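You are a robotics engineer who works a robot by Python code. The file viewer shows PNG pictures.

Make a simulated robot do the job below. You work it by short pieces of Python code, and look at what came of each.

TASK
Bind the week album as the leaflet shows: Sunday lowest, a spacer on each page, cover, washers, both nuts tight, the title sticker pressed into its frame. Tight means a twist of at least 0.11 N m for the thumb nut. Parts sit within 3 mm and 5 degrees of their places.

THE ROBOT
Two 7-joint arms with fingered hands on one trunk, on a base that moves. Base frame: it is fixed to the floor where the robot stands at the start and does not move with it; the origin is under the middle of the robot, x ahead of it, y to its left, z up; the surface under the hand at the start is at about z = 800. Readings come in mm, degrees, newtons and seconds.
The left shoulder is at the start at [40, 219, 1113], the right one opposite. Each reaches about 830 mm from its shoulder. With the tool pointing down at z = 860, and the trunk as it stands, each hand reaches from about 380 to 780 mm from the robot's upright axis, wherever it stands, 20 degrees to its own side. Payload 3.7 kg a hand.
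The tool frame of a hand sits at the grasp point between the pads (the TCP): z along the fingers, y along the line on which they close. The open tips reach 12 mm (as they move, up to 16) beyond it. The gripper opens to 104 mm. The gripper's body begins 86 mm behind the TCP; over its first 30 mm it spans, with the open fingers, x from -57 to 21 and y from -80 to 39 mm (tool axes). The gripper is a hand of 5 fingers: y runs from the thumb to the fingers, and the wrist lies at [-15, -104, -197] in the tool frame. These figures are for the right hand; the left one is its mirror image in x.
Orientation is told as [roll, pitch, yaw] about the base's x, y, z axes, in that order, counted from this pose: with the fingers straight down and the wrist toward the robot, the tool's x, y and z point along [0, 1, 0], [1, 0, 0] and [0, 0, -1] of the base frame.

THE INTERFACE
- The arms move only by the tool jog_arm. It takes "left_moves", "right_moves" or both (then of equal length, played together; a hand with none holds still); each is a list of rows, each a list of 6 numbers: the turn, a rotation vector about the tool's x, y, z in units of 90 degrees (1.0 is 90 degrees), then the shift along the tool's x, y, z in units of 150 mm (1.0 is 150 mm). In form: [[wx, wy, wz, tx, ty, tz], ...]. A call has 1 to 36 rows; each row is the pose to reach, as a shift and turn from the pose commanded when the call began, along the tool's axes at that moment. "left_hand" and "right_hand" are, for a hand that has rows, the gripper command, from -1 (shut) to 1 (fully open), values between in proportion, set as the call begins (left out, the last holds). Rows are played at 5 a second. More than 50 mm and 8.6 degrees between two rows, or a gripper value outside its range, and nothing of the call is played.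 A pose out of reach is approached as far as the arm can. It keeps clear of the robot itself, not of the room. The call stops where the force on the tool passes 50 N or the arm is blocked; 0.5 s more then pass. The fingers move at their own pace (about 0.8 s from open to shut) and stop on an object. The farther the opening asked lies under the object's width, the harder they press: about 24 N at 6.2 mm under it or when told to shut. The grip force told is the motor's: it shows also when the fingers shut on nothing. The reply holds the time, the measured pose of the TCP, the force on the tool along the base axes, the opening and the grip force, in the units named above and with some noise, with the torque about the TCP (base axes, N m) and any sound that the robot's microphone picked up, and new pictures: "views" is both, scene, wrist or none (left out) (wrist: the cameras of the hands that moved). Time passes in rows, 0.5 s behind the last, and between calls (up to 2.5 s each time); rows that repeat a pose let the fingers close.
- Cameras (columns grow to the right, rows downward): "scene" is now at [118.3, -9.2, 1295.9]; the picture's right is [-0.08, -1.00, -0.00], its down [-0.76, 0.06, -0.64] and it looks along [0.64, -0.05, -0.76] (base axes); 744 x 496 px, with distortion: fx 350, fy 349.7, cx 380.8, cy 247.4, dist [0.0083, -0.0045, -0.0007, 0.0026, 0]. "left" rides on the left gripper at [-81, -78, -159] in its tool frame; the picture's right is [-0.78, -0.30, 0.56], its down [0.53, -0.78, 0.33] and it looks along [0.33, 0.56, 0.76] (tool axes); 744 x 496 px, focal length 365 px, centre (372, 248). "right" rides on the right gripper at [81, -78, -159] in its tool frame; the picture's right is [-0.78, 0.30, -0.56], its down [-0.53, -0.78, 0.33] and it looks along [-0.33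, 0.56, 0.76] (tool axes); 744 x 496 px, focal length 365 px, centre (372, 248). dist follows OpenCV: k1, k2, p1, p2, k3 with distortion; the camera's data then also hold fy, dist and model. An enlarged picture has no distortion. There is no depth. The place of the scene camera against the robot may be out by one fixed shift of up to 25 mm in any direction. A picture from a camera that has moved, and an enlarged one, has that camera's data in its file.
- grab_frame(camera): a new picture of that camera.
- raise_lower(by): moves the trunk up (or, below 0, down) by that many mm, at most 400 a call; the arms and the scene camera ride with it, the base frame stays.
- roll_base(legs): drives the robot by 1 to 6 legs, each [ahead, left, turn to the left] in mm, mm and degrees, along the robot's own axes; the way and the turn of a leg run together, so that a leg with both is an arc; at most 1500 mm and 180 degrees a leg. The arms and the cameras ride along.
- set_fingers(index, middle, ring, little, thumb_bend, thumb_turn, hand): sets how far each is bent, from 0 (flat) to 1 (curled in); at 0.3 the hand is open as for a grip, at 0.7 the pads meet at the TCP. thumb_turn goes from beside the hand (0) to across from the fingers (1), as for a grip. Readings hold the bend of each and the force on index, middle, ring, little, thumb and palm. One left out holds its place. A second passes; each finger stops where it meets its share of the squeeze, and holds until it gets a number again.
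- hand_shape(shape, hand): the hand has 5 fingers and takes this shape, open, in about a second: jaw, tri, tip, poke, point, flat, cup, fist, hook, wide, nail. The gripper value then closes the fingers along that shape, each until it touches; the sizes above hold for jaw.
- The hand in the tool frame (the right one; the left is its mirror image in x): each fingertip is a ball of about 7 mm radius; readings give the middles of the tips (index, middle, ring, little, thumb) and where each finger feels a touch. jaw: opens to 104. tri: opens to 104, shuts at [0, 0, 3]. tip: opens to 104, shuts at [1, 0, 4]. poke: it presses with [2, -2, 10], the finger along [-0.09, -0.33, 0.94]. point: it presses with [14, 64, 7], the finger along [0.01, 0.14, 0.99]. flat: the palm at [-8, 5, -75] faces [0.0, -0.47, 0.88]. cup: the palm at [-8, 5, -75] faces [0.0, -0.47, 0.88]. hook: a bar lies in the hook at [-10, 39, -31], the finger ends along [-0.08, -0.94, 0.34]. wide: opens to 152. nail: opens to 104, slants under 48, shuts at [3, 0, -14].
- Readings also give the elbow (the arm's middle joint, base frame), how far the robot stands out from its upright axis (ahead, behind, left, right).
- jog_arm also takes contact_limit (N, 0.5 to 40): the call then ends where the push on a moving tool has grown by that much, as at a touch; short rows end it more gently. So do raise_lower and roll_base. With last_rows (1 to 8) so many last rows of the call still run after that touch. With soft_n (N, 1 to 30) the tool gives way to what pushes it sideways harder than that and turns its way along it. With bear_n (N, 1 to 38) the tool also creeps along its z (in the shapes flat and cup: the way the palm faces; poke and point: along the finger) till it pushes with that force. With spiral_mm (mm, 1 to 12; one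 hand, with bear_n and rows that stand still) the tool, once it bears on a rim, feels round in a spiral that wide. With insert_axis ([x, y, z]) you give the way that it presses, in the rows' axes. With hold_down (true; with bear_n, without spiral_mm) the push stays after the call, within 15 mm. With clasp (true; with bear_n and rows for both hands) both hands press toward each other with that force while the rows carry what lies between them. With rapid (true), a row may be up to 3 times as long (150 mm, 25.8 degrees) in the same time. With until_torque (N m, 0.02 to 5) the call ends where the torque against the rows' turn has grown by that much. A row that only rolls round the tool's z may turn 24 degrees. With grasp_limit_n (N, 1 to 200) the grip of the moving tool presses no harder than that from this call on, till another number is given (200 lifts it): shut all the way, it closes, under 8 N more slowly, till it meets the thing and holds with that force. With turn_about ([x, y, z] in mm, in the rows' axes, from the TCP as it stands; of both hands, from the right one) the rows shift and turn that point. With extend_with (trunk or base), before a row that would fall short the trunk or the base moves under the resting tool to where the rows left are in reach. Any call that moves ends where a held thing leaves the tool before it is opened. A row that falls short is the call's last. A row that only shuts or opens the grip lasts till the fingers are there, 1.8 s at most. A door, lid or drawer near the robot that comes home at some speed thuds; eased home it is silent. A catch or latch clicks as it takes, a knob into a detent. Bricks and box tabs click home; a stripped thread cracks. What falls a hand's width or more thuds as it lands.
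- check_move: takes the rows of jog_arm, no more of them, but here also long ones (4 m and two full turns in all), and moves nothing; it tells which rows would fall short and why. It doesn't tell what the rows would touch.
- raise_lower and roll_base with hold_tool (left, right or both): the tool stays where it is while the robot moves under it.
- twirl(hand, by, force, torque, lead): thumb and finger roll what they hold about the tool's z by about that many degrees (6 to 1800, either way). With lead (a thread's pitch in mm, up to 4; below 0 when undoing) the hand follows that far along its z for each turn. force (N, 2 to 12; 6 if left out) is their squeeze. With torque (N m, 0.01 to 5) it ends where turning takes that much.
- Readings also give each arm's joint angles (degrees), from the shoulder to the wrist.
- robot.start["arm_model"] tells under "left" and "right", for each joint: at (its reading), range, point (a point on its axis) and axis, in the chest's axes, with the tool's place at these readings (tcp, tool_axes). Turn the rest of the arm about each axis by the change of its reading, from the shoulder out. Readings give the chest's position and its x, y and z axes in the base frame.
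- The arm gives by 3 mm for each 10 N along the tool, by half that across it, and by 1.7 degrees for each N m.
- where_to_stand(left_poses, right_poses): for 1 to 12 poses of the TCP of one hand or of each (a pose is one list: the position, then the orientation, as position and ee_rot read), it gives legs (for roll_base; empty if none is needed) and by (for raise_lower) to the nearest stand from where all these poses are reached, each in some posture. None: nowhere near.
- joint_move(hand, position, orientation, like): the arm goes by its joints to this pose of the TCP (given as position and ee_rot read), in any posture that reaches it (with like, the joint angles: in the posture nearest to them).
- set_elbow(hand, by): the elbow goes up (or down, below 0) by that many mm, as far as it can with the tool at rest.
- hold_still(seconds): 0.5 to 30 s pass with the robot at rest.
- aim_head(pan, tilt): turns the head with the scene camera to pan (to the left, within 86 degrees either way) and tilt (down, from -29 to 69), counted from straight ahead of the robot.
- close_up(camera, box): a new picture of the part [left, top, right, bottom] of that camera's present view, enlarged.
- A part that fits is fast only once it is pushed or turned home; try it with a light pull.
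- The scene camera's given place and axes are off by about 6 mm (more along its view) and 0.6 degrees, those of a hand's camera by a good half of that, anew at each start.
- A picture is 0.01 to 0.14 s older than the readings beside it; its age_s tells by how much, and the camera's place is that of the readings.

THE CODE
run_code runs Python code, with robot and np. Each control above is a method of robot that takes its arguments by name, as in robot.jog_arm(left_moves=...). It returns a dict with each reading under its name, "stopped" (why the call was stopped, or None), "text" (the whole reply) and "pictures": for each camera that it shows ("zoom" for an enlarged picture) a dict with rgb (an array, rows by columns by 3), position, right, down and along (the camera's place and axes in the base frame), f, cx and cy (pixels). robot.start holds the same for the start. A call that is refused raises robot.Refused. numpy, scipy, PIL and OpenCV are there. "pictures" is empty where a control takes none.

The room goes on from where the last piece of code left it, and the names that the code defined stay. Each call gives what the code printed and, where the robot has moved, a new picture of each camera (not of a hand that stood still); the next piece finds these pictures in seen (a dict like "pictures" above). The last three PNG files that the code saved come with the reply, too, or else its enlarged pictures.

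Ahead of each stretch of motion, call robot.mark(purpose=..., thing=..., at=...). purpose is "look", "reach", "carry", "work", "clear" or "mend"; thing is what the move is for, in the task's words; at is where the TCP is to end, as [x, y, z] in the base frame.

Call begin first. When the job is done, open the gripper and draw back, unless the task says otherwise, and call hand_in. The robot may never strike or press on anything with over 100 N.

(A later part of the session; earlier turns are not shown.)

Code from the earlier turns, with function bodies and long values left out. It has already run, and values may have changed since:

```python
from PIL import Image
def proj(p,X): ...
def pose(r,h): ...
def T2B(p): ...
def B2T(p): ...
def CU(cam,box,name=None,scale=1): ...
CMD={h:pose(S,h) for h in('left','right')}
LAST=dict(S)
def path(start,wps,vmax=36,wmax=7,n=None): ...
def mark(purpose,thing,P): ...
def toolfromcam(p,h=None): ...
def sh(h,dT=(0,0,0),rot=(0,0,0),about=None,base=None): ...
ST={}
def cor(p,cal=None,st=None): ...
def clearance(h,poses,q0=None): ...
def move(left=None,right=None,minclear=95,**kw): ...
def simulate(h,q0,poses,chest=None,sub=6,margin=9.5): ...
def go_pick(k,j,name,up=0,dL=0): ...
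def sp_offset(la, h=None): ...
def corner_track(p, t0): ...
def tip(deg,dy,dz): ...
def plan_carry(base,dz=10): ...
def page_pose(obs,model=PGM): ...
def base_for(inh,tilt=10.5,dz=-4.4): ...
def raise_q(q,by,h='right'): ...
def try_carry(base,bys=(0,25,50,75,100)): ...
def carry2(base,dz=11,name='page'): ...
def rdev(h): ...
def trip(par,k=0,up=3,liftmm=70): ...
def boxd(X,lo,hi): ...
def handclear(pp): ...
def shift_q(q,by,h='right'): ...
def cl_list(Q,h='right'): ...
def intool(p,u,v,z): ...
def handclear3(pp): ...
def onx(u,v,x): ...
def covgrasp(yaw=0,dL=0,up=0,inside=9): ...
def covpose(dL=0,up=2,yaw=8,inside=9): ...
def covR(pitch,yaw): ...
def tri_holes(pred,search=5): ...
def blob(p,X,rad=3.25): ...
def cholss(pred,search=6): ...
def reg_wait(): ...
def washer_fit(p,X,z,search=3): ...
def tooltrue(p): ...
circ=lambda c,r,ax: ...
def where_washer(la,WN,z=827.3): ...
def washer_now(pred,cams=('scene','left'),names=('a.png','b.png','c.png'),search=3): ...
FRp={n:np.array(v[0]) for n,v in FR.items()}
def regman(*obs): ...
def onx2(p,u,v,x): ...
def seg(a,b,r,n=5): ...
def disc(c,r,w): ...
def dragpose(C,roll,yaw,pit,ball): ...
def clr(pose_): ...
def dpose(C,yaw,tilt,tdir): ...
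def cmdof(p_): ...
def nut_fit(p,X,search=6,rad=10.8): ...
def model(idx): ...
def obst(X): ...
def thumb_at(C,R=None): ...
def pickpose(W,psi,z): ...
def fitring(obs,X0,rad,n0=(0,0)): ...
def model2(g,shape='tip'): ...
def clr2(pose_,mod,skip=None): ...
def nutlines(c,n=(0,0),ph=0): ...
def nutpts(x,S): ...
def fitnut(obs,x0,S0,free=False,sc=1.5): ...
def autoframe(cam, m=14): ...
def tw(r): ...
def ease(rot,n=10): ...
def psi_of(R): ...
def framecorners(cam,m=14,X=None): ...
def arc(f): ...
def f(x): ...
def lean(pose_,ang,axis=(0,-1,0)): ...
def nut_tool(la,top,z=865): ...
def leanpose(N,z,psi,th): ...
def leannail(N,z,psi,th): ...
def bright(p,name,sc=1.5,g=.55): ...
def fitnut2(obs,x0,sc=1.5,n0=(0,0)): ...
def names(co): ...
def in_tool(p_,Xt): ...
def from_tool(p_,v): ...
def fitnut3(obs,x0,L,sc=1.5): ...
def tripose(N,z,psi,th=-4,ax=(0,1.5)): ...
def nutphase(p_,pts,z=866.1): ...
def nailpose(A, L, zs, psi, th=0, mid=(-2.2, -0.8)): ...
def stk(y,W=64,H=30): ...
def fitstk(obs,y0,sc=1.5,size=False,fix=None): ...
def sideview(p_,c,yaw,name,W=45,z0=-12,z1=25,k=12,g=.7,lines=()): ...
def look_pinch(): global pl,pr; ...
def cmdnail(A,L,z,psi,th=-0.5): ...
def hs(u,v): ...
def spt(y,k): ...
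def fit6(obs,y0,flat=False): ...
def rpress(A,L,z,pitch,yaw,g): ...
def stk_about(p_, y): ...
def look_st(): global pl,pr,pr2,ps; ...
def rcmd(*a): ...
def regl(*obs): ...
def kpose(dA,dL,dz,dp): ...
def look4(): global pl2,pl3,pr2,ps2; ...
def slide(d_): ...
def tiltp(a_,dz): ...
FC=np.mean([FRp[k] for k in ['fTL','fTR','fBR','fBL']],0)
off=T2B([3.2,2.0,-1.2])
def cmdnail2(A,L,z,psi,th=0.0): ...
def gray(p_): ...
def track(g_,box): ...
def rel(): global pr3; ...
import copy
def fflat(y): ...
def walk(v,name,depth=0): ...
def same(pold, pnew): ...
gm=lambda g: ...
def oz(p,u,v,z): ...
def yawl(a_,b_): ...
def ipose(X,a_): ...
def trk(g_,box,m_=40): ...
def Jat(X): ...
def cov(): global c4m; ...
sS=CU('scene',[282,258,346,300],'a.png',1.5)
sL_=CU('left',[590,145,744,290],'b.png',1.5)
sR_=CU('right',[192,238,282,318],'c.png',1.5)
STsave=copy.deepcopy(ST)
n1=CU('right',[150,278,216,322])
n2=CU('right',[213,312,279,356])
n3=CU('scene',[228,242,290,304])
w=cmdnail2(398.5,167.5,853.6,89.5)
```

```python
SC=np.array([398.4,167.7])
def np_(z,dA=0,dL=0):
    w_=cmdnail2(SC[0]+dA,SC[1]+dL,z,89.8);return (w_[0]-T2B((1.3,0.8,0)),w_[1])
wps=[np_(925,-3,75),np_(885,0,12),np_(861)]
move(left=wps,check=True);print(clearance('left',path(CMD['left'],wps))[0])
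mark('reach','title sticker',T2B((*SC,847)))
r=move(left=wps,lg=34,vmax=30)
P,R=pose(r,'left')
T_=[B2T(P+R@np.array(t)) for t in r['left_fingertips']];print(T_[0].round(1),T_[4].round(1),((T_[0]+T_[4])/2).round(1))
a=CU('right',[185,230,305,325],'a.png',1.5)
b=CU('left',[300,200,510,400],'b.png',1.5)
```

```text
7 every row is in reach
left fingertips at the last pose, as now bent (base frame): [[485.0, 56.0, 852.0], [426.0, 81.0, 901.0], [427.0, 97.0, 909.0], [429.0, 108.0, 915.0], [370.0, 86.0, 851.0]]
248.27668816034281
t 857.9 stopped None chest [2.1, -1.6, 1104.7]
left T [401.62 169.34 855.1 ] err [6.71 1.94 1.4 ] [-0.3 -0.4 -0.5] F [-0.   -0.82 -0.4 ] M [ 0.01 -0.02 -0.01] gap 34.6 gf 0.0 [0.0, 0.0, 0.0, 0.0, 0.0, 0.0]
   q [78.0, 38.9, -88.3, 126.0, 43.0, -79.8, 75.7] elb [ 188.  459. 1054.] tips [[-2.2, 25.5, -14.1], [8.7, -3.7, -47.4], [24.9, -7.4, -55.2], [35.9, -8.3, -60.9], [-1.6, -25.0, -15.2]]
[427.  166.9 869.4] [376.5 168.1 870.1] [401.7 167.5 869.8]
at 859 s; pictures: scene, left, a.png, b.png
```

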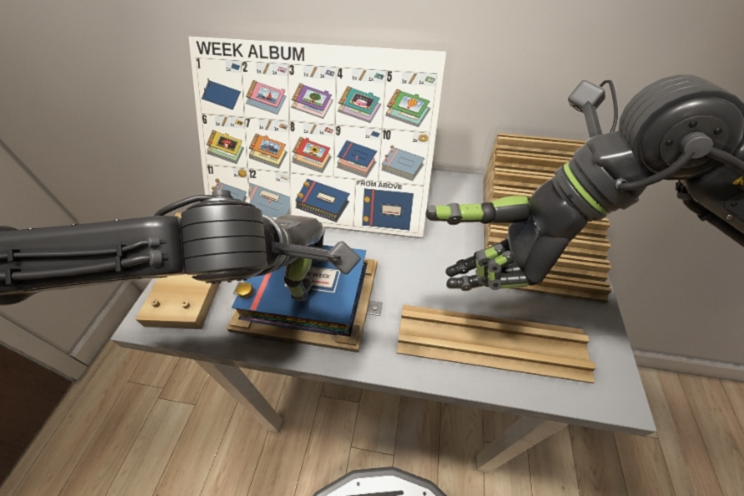

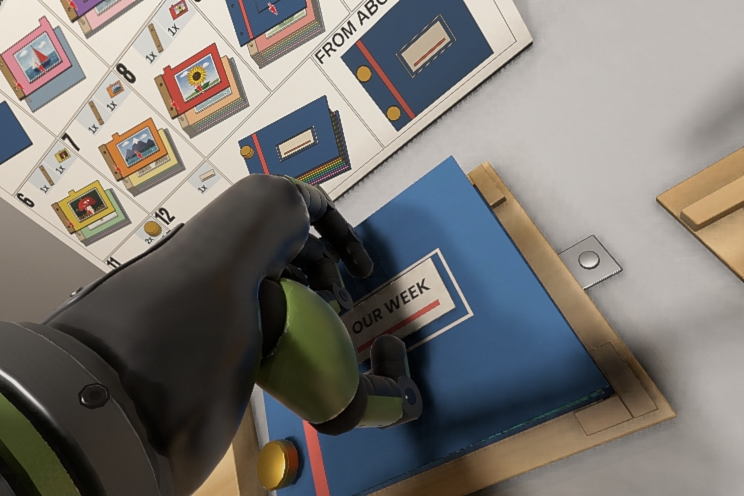

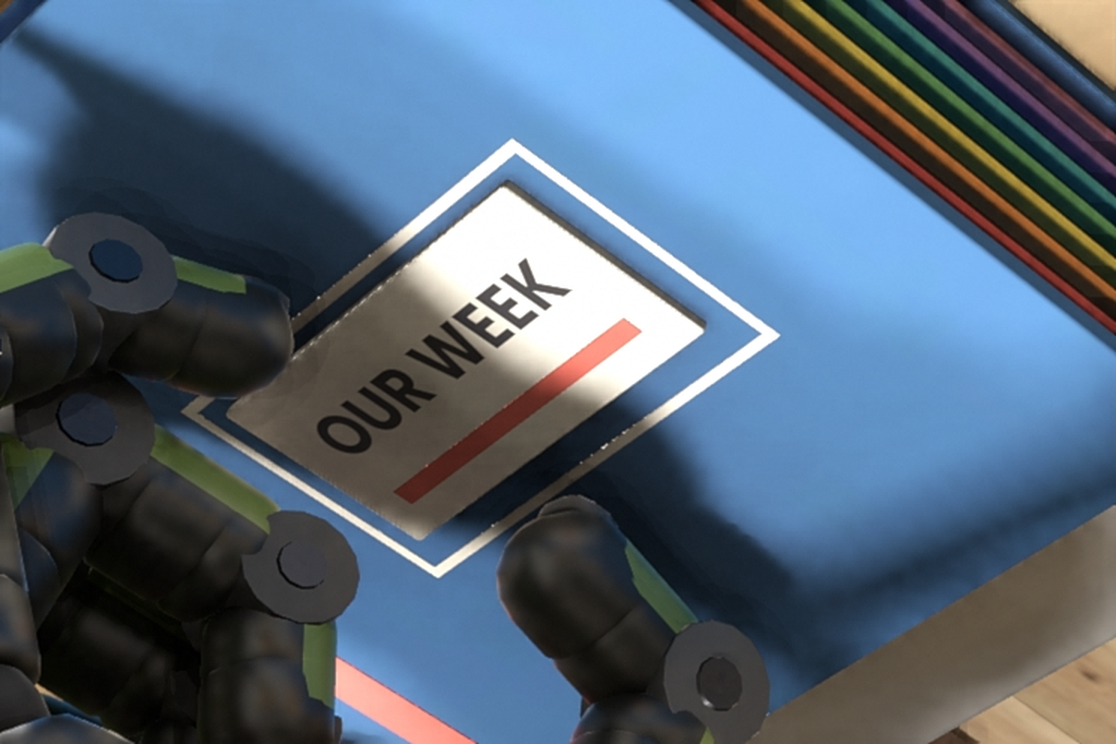

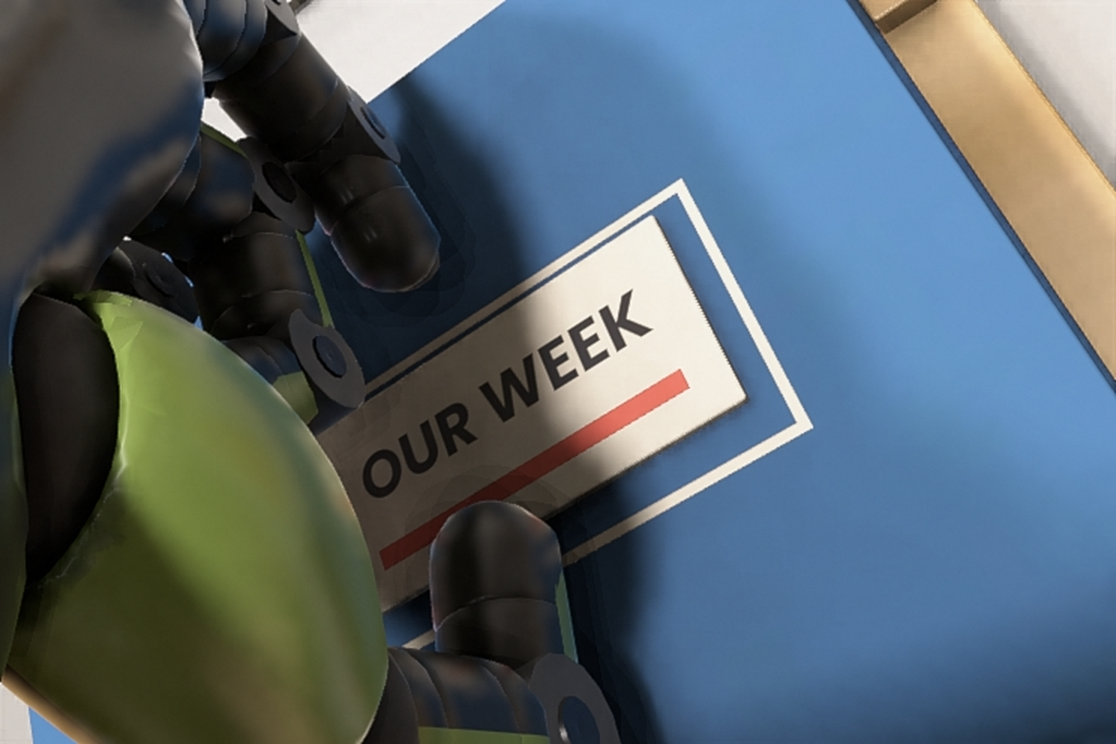

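```python
regl((b,'fTR',683,178),(b,'fBR',815,428),(b,'fTL-fTR',400,364),(b,'fBL-fBR',600,551),(b,'fTL-fTR',540,274))
print(in_tool(b,[398.17,167.53,855.3]))
y=fit6([(b,'FR',654,214),(b,'NR',747,399),(b,'rTR',680,369),(b,'rBR',690,387),(b,'rBL',385,571)],np.array([398.2,167.5,855.3,0,0,0]),flat=True)
print(in_tool(b,y[:3]))
```

```text
left [ 0.33  0.27  0.59  0.15 -0.03  0.39] [ 0.1  0.6  0.5  0.5 -0.2  0.8  0.7]
[-2.96 -0.77 -0.63]
sticker A,L,z,yaw,rollA,pitchL [398.42 167.71 855.33  -0.19] rms 0.15 off [ 1.91 -0.49  1.73]
[-2.77 -0.53 -0.67]
at 859 s; pictures: none, as the robot has not moved
```

```python
Pt_,Rt_=toolfromcam(b);print(B2T(Pt_),B2T(from_tool(b,[0,0,0])))
regl((a,'fTL',181,410),(a,'fTR',513,138),(a,'fBR',781,335),(a,'fBL',438,578))
for z in(860,861.5,863):
    print(z,'thumb nail',oz(a,572,496,z).round(1),'index nail',oz(a,289,302,z).round(1))
q=cor(a)
for nm,v in[('thumb c',[-1.6,-25,-15.2]),('index c',[-2.2,25.5,-14.1]),('thumb n',[-1.6,-20.7,-6.7])]:
    print(nm,(proj(q,from_tool(b,v))*1.5).round(),(proj(q,P+R@np.array(v))*1.5).round())
im=Image.fromarray(a['rgb']).resize((1116,744),Image.LANCZOS);from PIL import ImageDraw;d=ImageDraw.Draw(im)
for v in([-1.6,-25,-15.2],[-2.2,25.5,-14.1]):
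    for X,col in((from_tool(b,v),'red'),(P+R@np.array(v),'yellow')):
        u=proj(q,X)*1.5;rad=7*1.5*q['f']/np.linalg.norm(X-q['position']);d.ellipse([u[0]-rad,u[1]-rad,u[0]+rad,u[1]+rad],outline=col)
im.save('a.png')
```

```text
[398.48 170.35 855.12] [399.   170.47 854.66]
right [ 1.11  2.4   1.09 -0.12 -0.12  0.3 ] [ 0.1  0.2  0.2 -0.   0.1  0.3 -0.4 -0.5]
860 thumb nail [377.7 169.1 860. ] index nail [420.1 168.7 860. ]
861.5 thumb nail [378.4 167.3 861.5] index nail [420.5 166.9 861.5]
863 thumb nail [379.  165.4 863. ] index nail [420.9 165.  863. ]
thumb c [569. 570.] [556. 558.]
index c [230. 330.] [213. 316.]
thumb n [565. 501.] [552. 488.]
at 859 s; pictures: a.png
```

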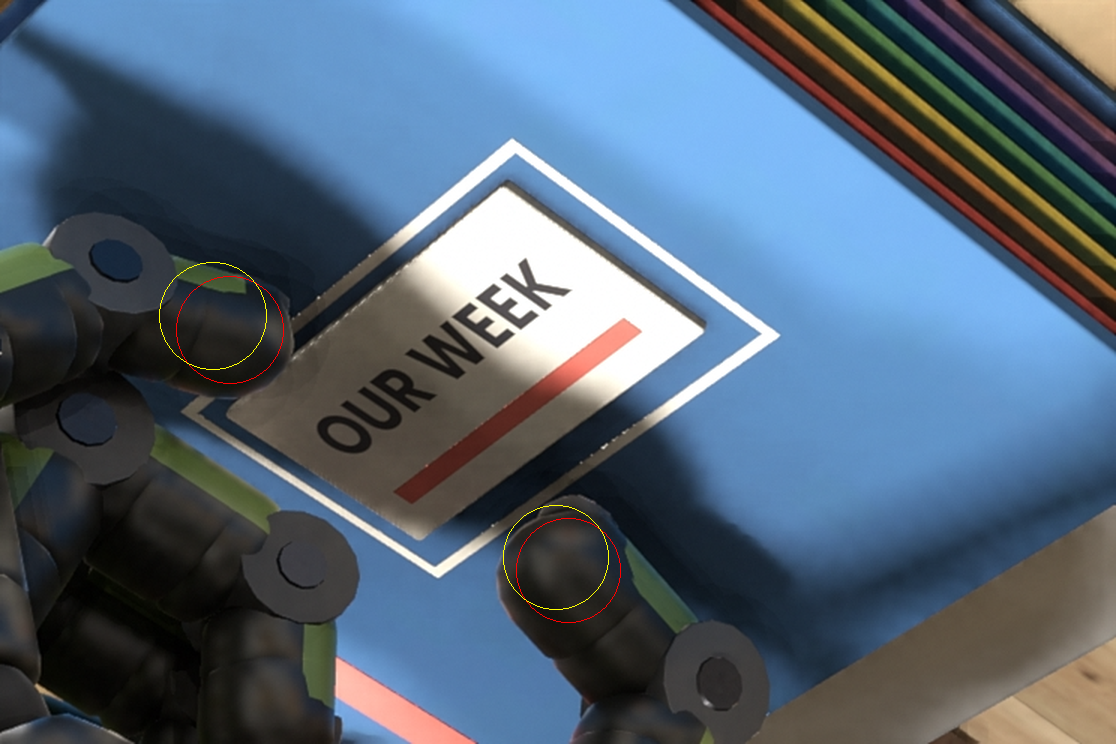

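```python
mark('reach','title sticker',T2B((398,169.5,847)))
r=move(left=[sh('left',dT=(-1.0,0,-6))],vmax=6,quiet=True)
print(B2T(pose(r,'left')[0]),r['left_finger forces'])
r=move(left=[CMD['left']]*5,raw=True,bear_n=2.5)
a=CU('right',[185,230,305,325],'a.png',1.5)
b=CU('left',[300,200,510,400],'b.png',1.5)
```

```text
[398.47 170.42 848.5 ] [0.0, 0.0, 0.0, 0.0, 0.0, 0.0]
t 860.7 stopped None chest [1.9, -1.6, 1104.8]
left T [400.05 170.29 845.8 ] err [0. 0. 0.] [0. 0. 0.] F [-0.58  0.68  3.  ] M [-0.02 -0.04  0.02] gap 34.6 gf 0.0 [2.3, 0.0, 0.0, 0.0, 1.3, 0.0]
   q [76.6, 39.2, -88.9, 126.0, 41.1, -79.1, 75.9] elb [ 184.  462. 1046.] tips [[-1.7, 23.8, -13.1], [8.7, -3.7, -47.4], [24.9, -7.4, -55.2], [35.9, -8.3, -60.9], [-1.6, -25.0, -15.2]]
  >> left_touch: [[-5.3, 20.4, -7.7], -, -, -, [0.3, -25.7, -7.2]]
STOP: None
at 861 s; pictures: scene, left, a.png, b.png
```

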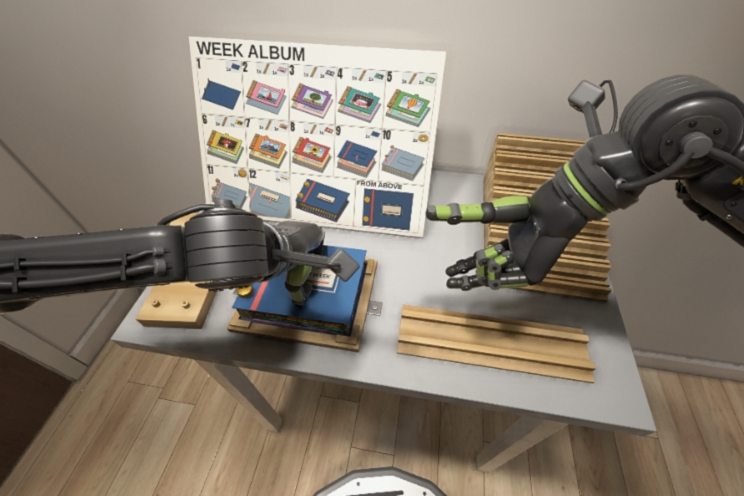

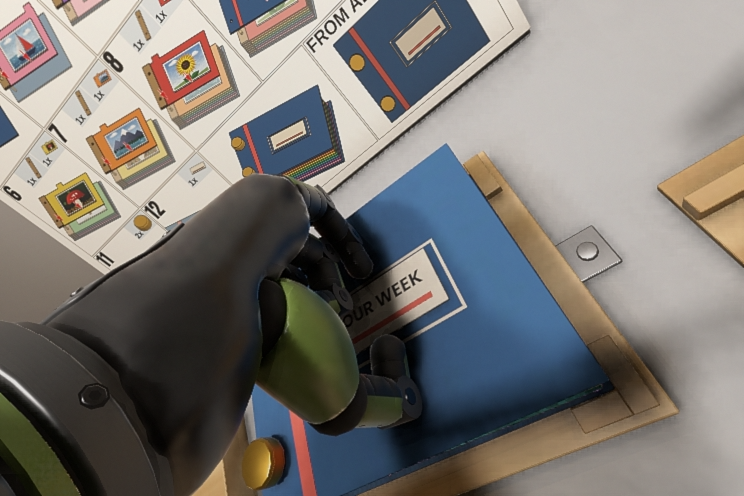

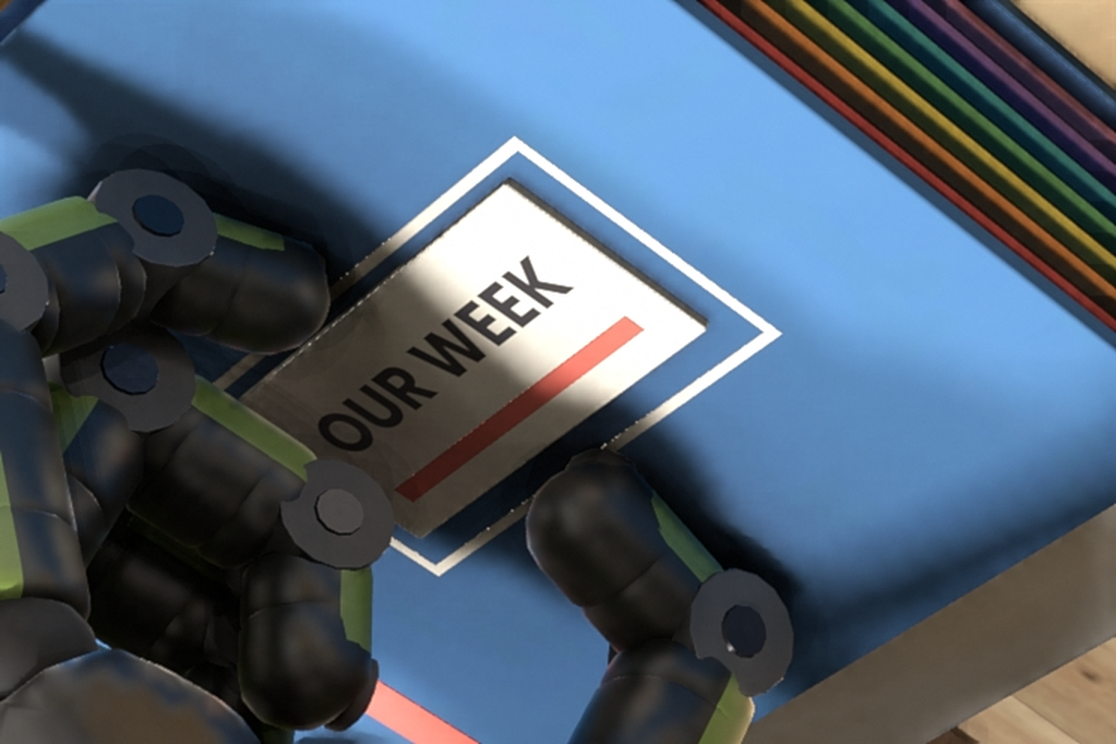

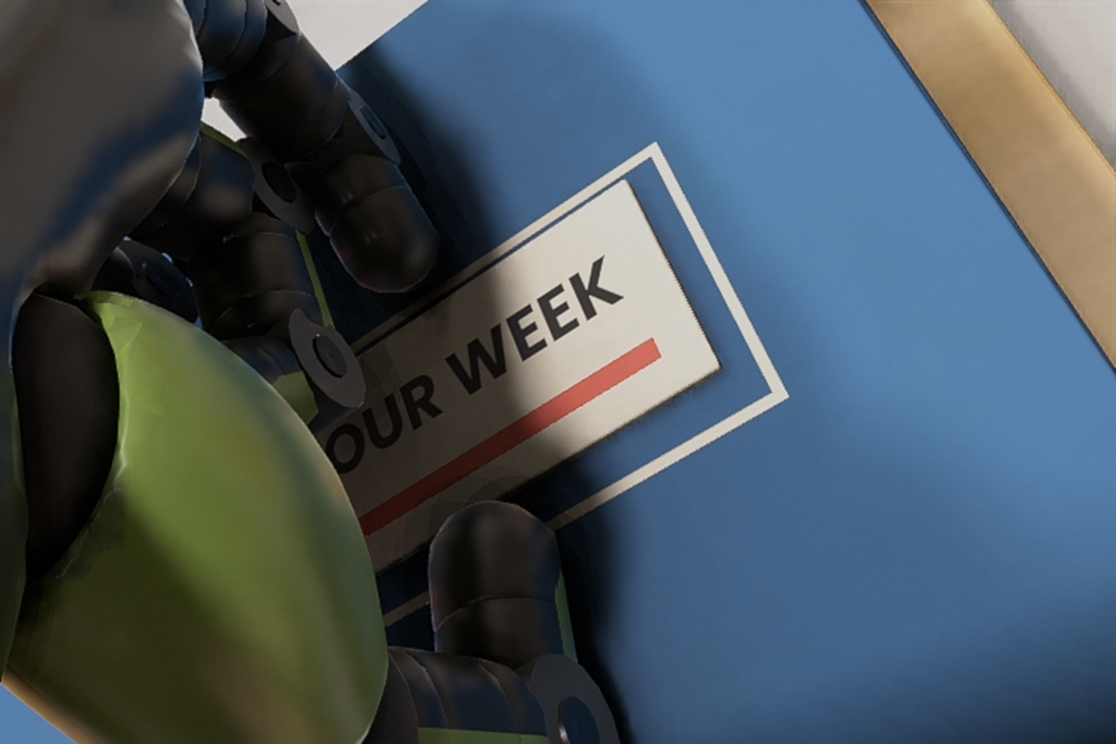

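```python
mark('work','title sticker',pose(LAST,'left')[0])
r=move(left=[CMD['left']]*7,raw=True,lg=23,bear_n=2,grasp_limit_n=3)
a=CU('right',[185,230,305,325],'a.png',1.5)
b=CU('left',[300,200,510,400],'b.png',1.5)
c=CU('scene',[282,258,346,300],'c.png',1.5)
```

```text
t 863.0 stopped None chest [1.8, -1.7, 1104.7]
left T [400.12 170.41 846.  ] err [0. 0. 0.] [0. 0. 0.] F [-0.49 -0.12  2.  ] M [-0.   -0.02  0.  ] gap 25.9 gf 2.4 [4.4, 0.0, 0.1, 0.0, 2.9, 0.1]
   q [76.7, 39.3, -88.9, 125.9, 41.2, -79.0, 75.8] elb [ 185.  462. 1047.] tips [[-1.7, 21.1, -14.3], [9.1, -4.7, -52.4], [25.0, -6.2, -59.5], [35.3, -7.3, -66.6], [-1.6, -20.6, -14.4]]
  >> left_touch: [[-2.1, 15.4, -8.2], -, -, -, [1.2, -15.0, -8.1]]
STOP: None
at 864 s; pictures: scene, left, a.png, b.png, c.png
```

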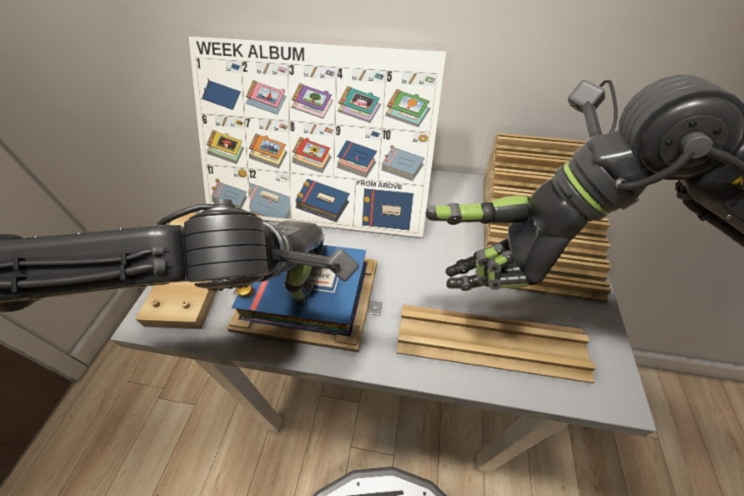

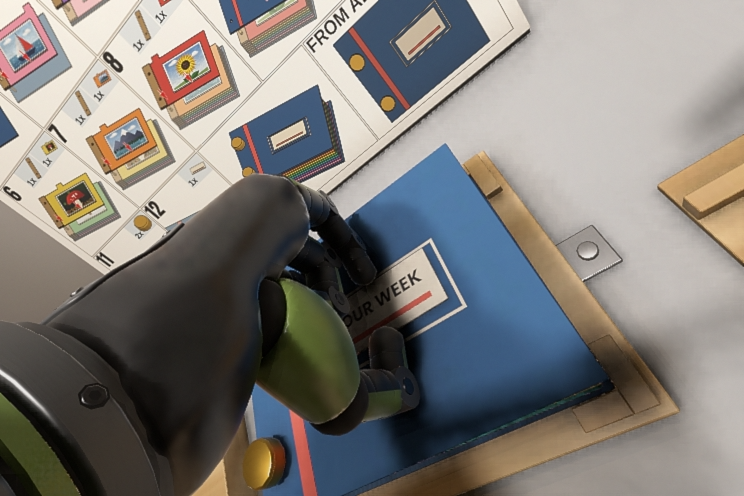

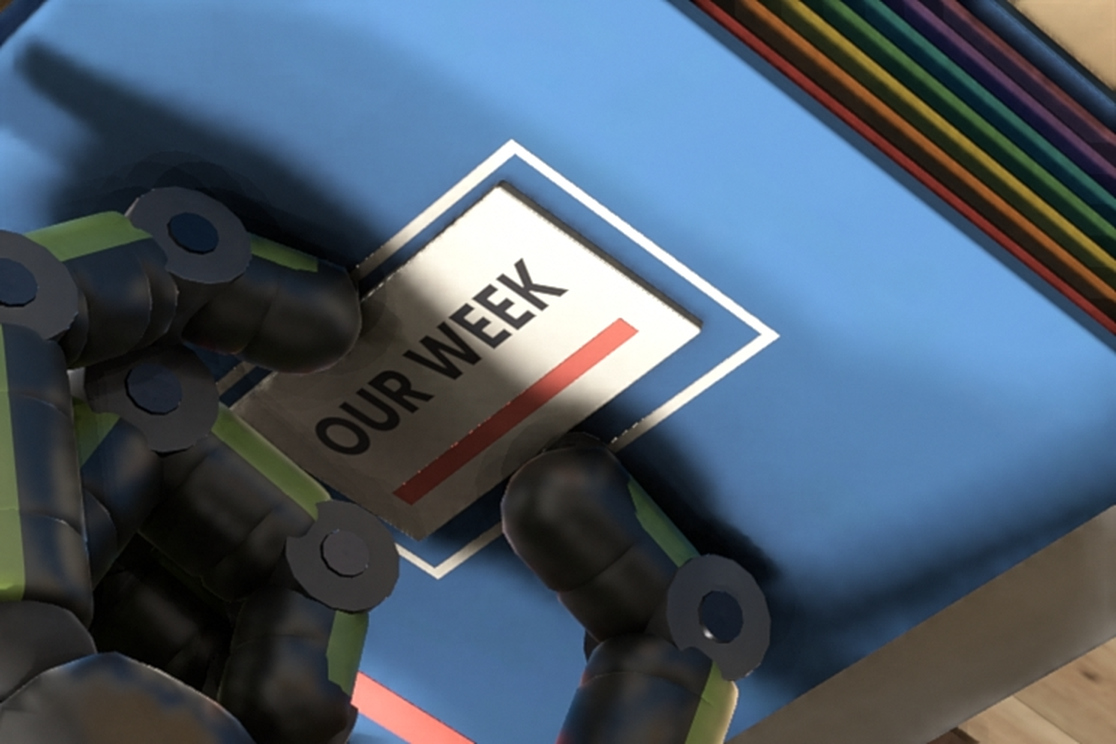

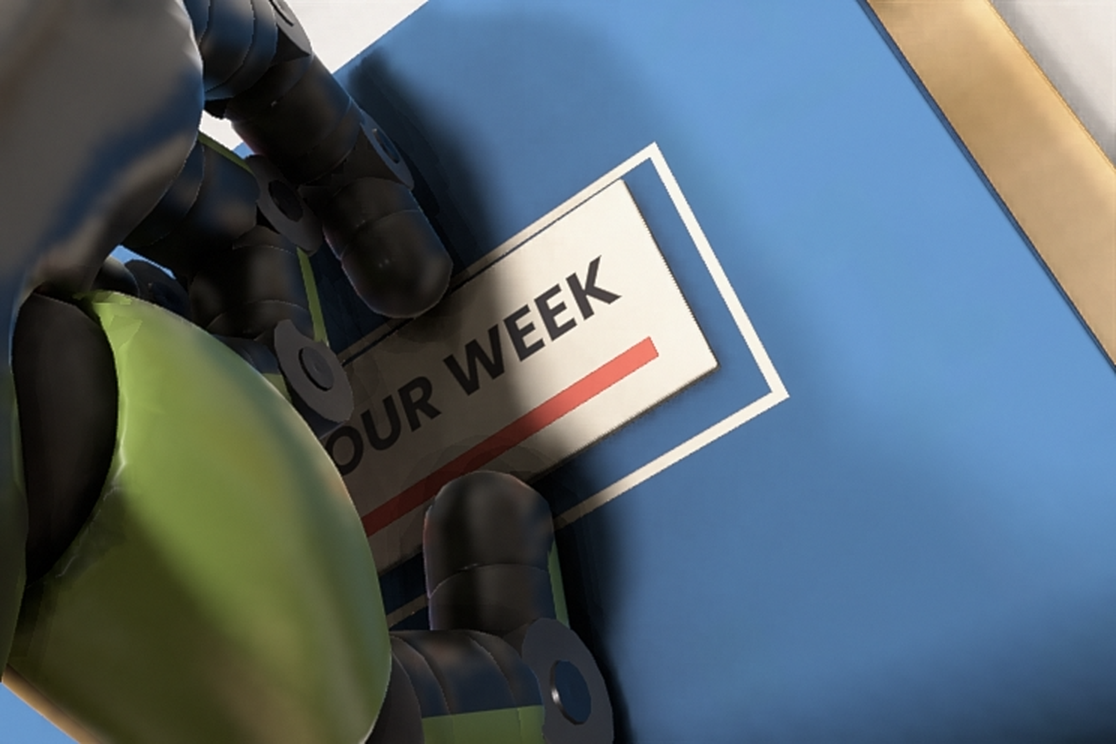

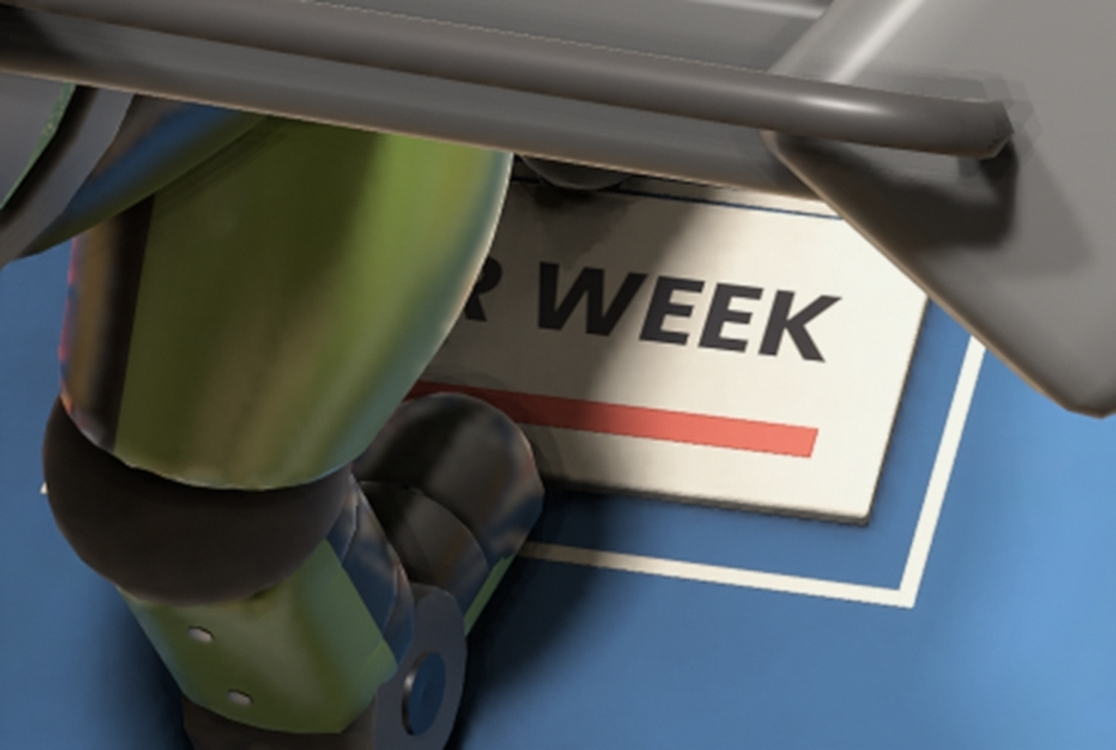

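```python
mark('work','title sticker',pose(LAST,'left')[0]+[0,0,3])
r=move(left=[sh('left',dT=(0,0,3))],vmax=1.0,hold=2)
print([l for l in r['text'].split('\n') if 'mean' in l])
a=CU('right',[185,230,305,325],'a.png',1.5)
b=CU('left',[300,200,510,400],'b.png',1.5)
c=CU('scene',[282,258,346,300],'c.png',1.5)
```

```text
t 865.6 stopped None chest [2.1, -1.6, 1104.7]
left T [400.44 169.97 849.  ] err [ 3.81  0.86 -0.9 ] [-0.15 -0.12 -0.52] F [-0.05 -1.04  0.  ] M [-0.02  0.03  0.01] gap 24.9 gf 3.0 [2.8, 0.0, 0.0, 0.0, 2.9, 0.0]
   q [77.1, 39.1, -88.5, 125.9, 42.0, -79.4, 75.6] elb [ 189.  462. 1046.] tips [[-2.4, 20.3, -12.8], [9.1, -4.7, -52.4], [25.0, -6.2, -59.5], [35.3, -7.3, -66.6], [-1.6, -20.6, -14.4]]
  >> left_touch: [[1.8, 14.4, -7.6], -, -, -, [1.3, -15.0, -7.6]]
['left_mean force: [-0.31, -0.09, -0.35]', 'right_mean force: [-0.39, 0.34, -0.19]']
at 867 s; pictures: scene, left, a.png, b.png, c.png
```

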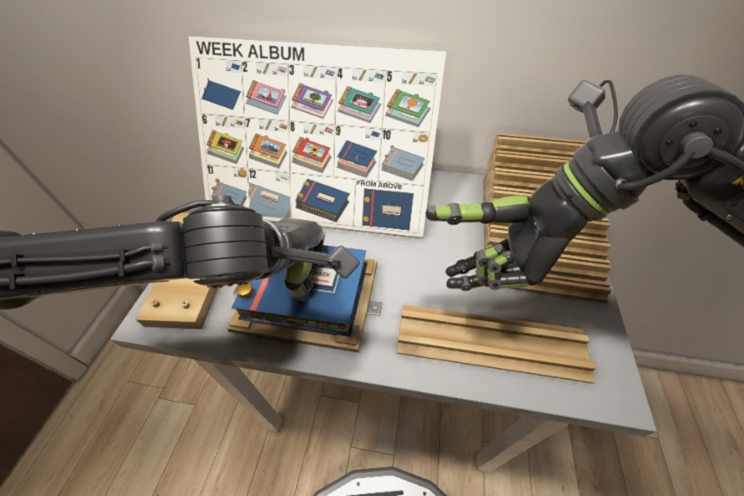

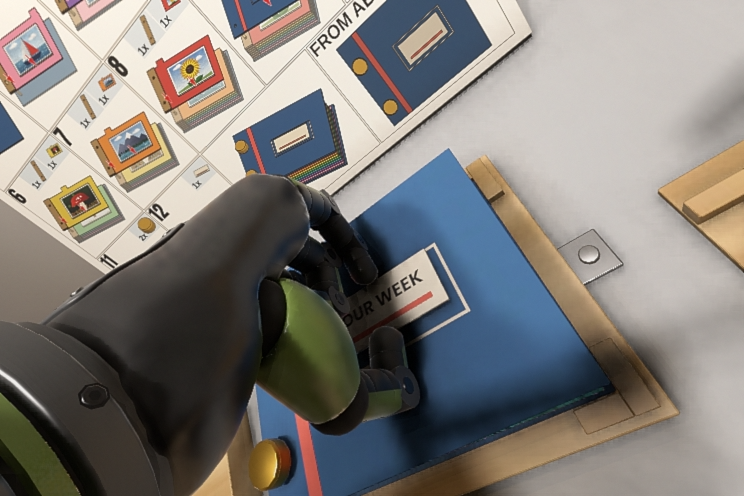

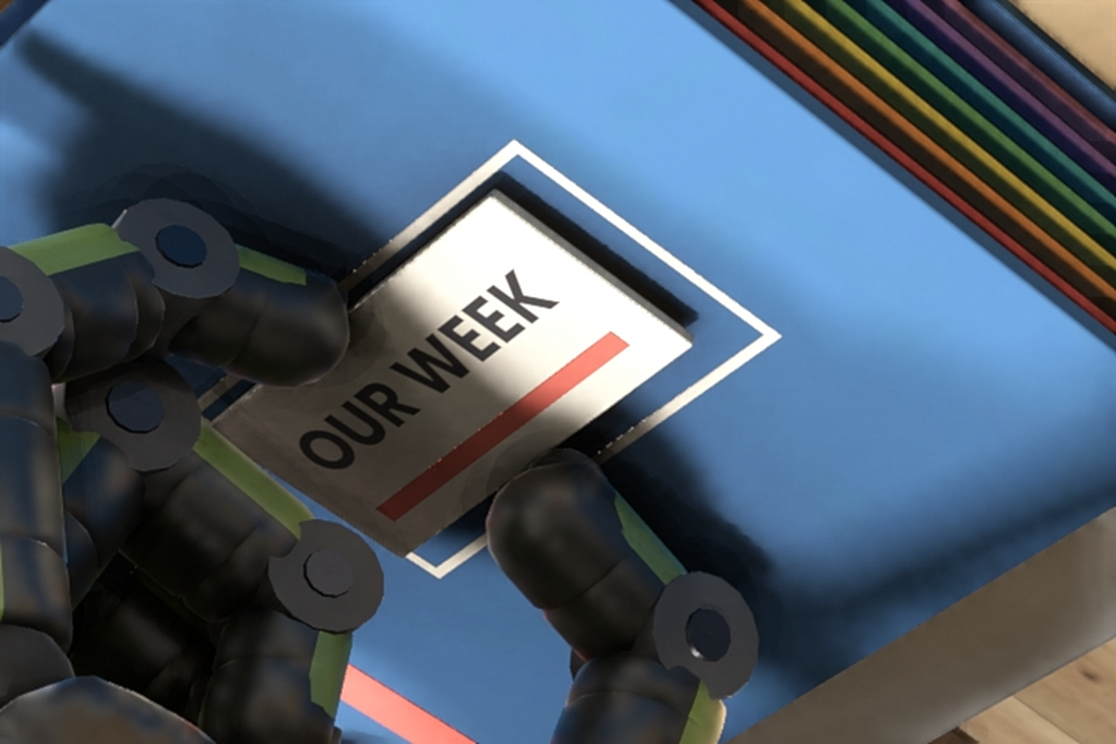

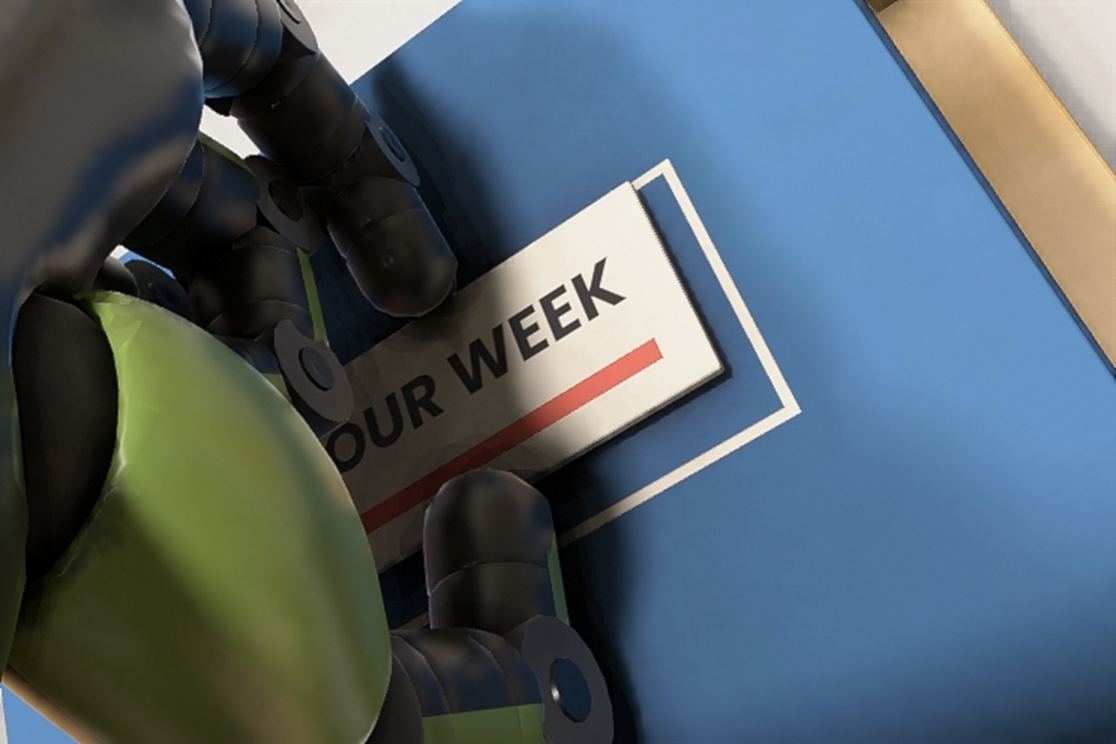

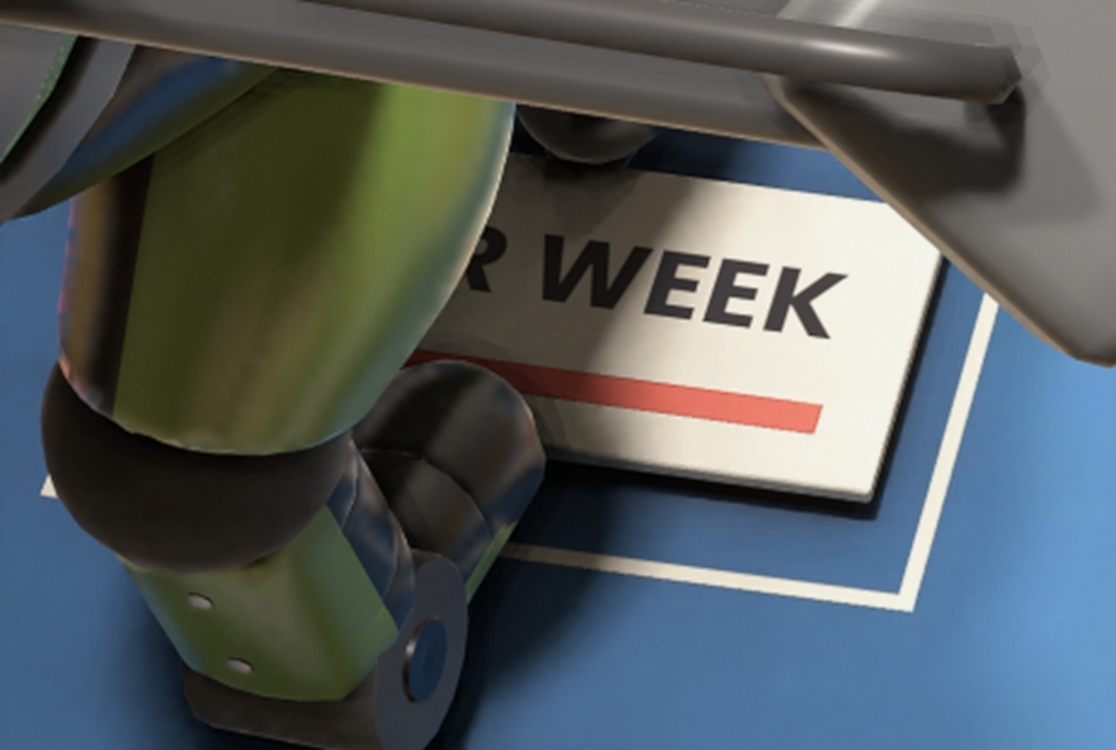

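```python
mark('mend','title sticker',pose(LAST,'left')[0]+[0,0,17])
r=move(left=[sh('left',dT=(-1.5,0.5,17))],vmax=4)
a=CU('right',[175,235,295,335],'a.png',1.5)
b=CU('left',[300,200,510,400],'b.png',1.5)
c=CU('scene',[282,250,346,300],'c.png',1.5)
```

```text
t 868.3 stopped None chest [2.1, -1.6, 1104.7]
left T [397.94 169.67 864.1 ] err [ 2.81  0.06 -2.8 ] [-0.15 -0.12 -0.52] F [-0.47 -1.04  0.3 ] M [ 0.03 -0.02 -0.02] gap 24.9 gf 2.6 [2.7, 0.0, 0.0, 0.0, 2.8, 0.0]
   q [78.6, 39.5, -87.0, 127.1, 44.4, -80.9, 75.3] elb [ 188.  462. 1057.] tips [[-2.4, 20.3, -12.8], [9.1, -4.7, -52.4], [25.0, -6.2, -59.5], [35.3, -7.3, -66.6], [-1.6, -20.6, -14.4]]
  >> left_touch: [[2.2, 14.1, -8.2], -, -, -, [0.3, -15.3, -8.0]]
at 869 s; pictures: scene, left, a.png, b.png, c.png
```

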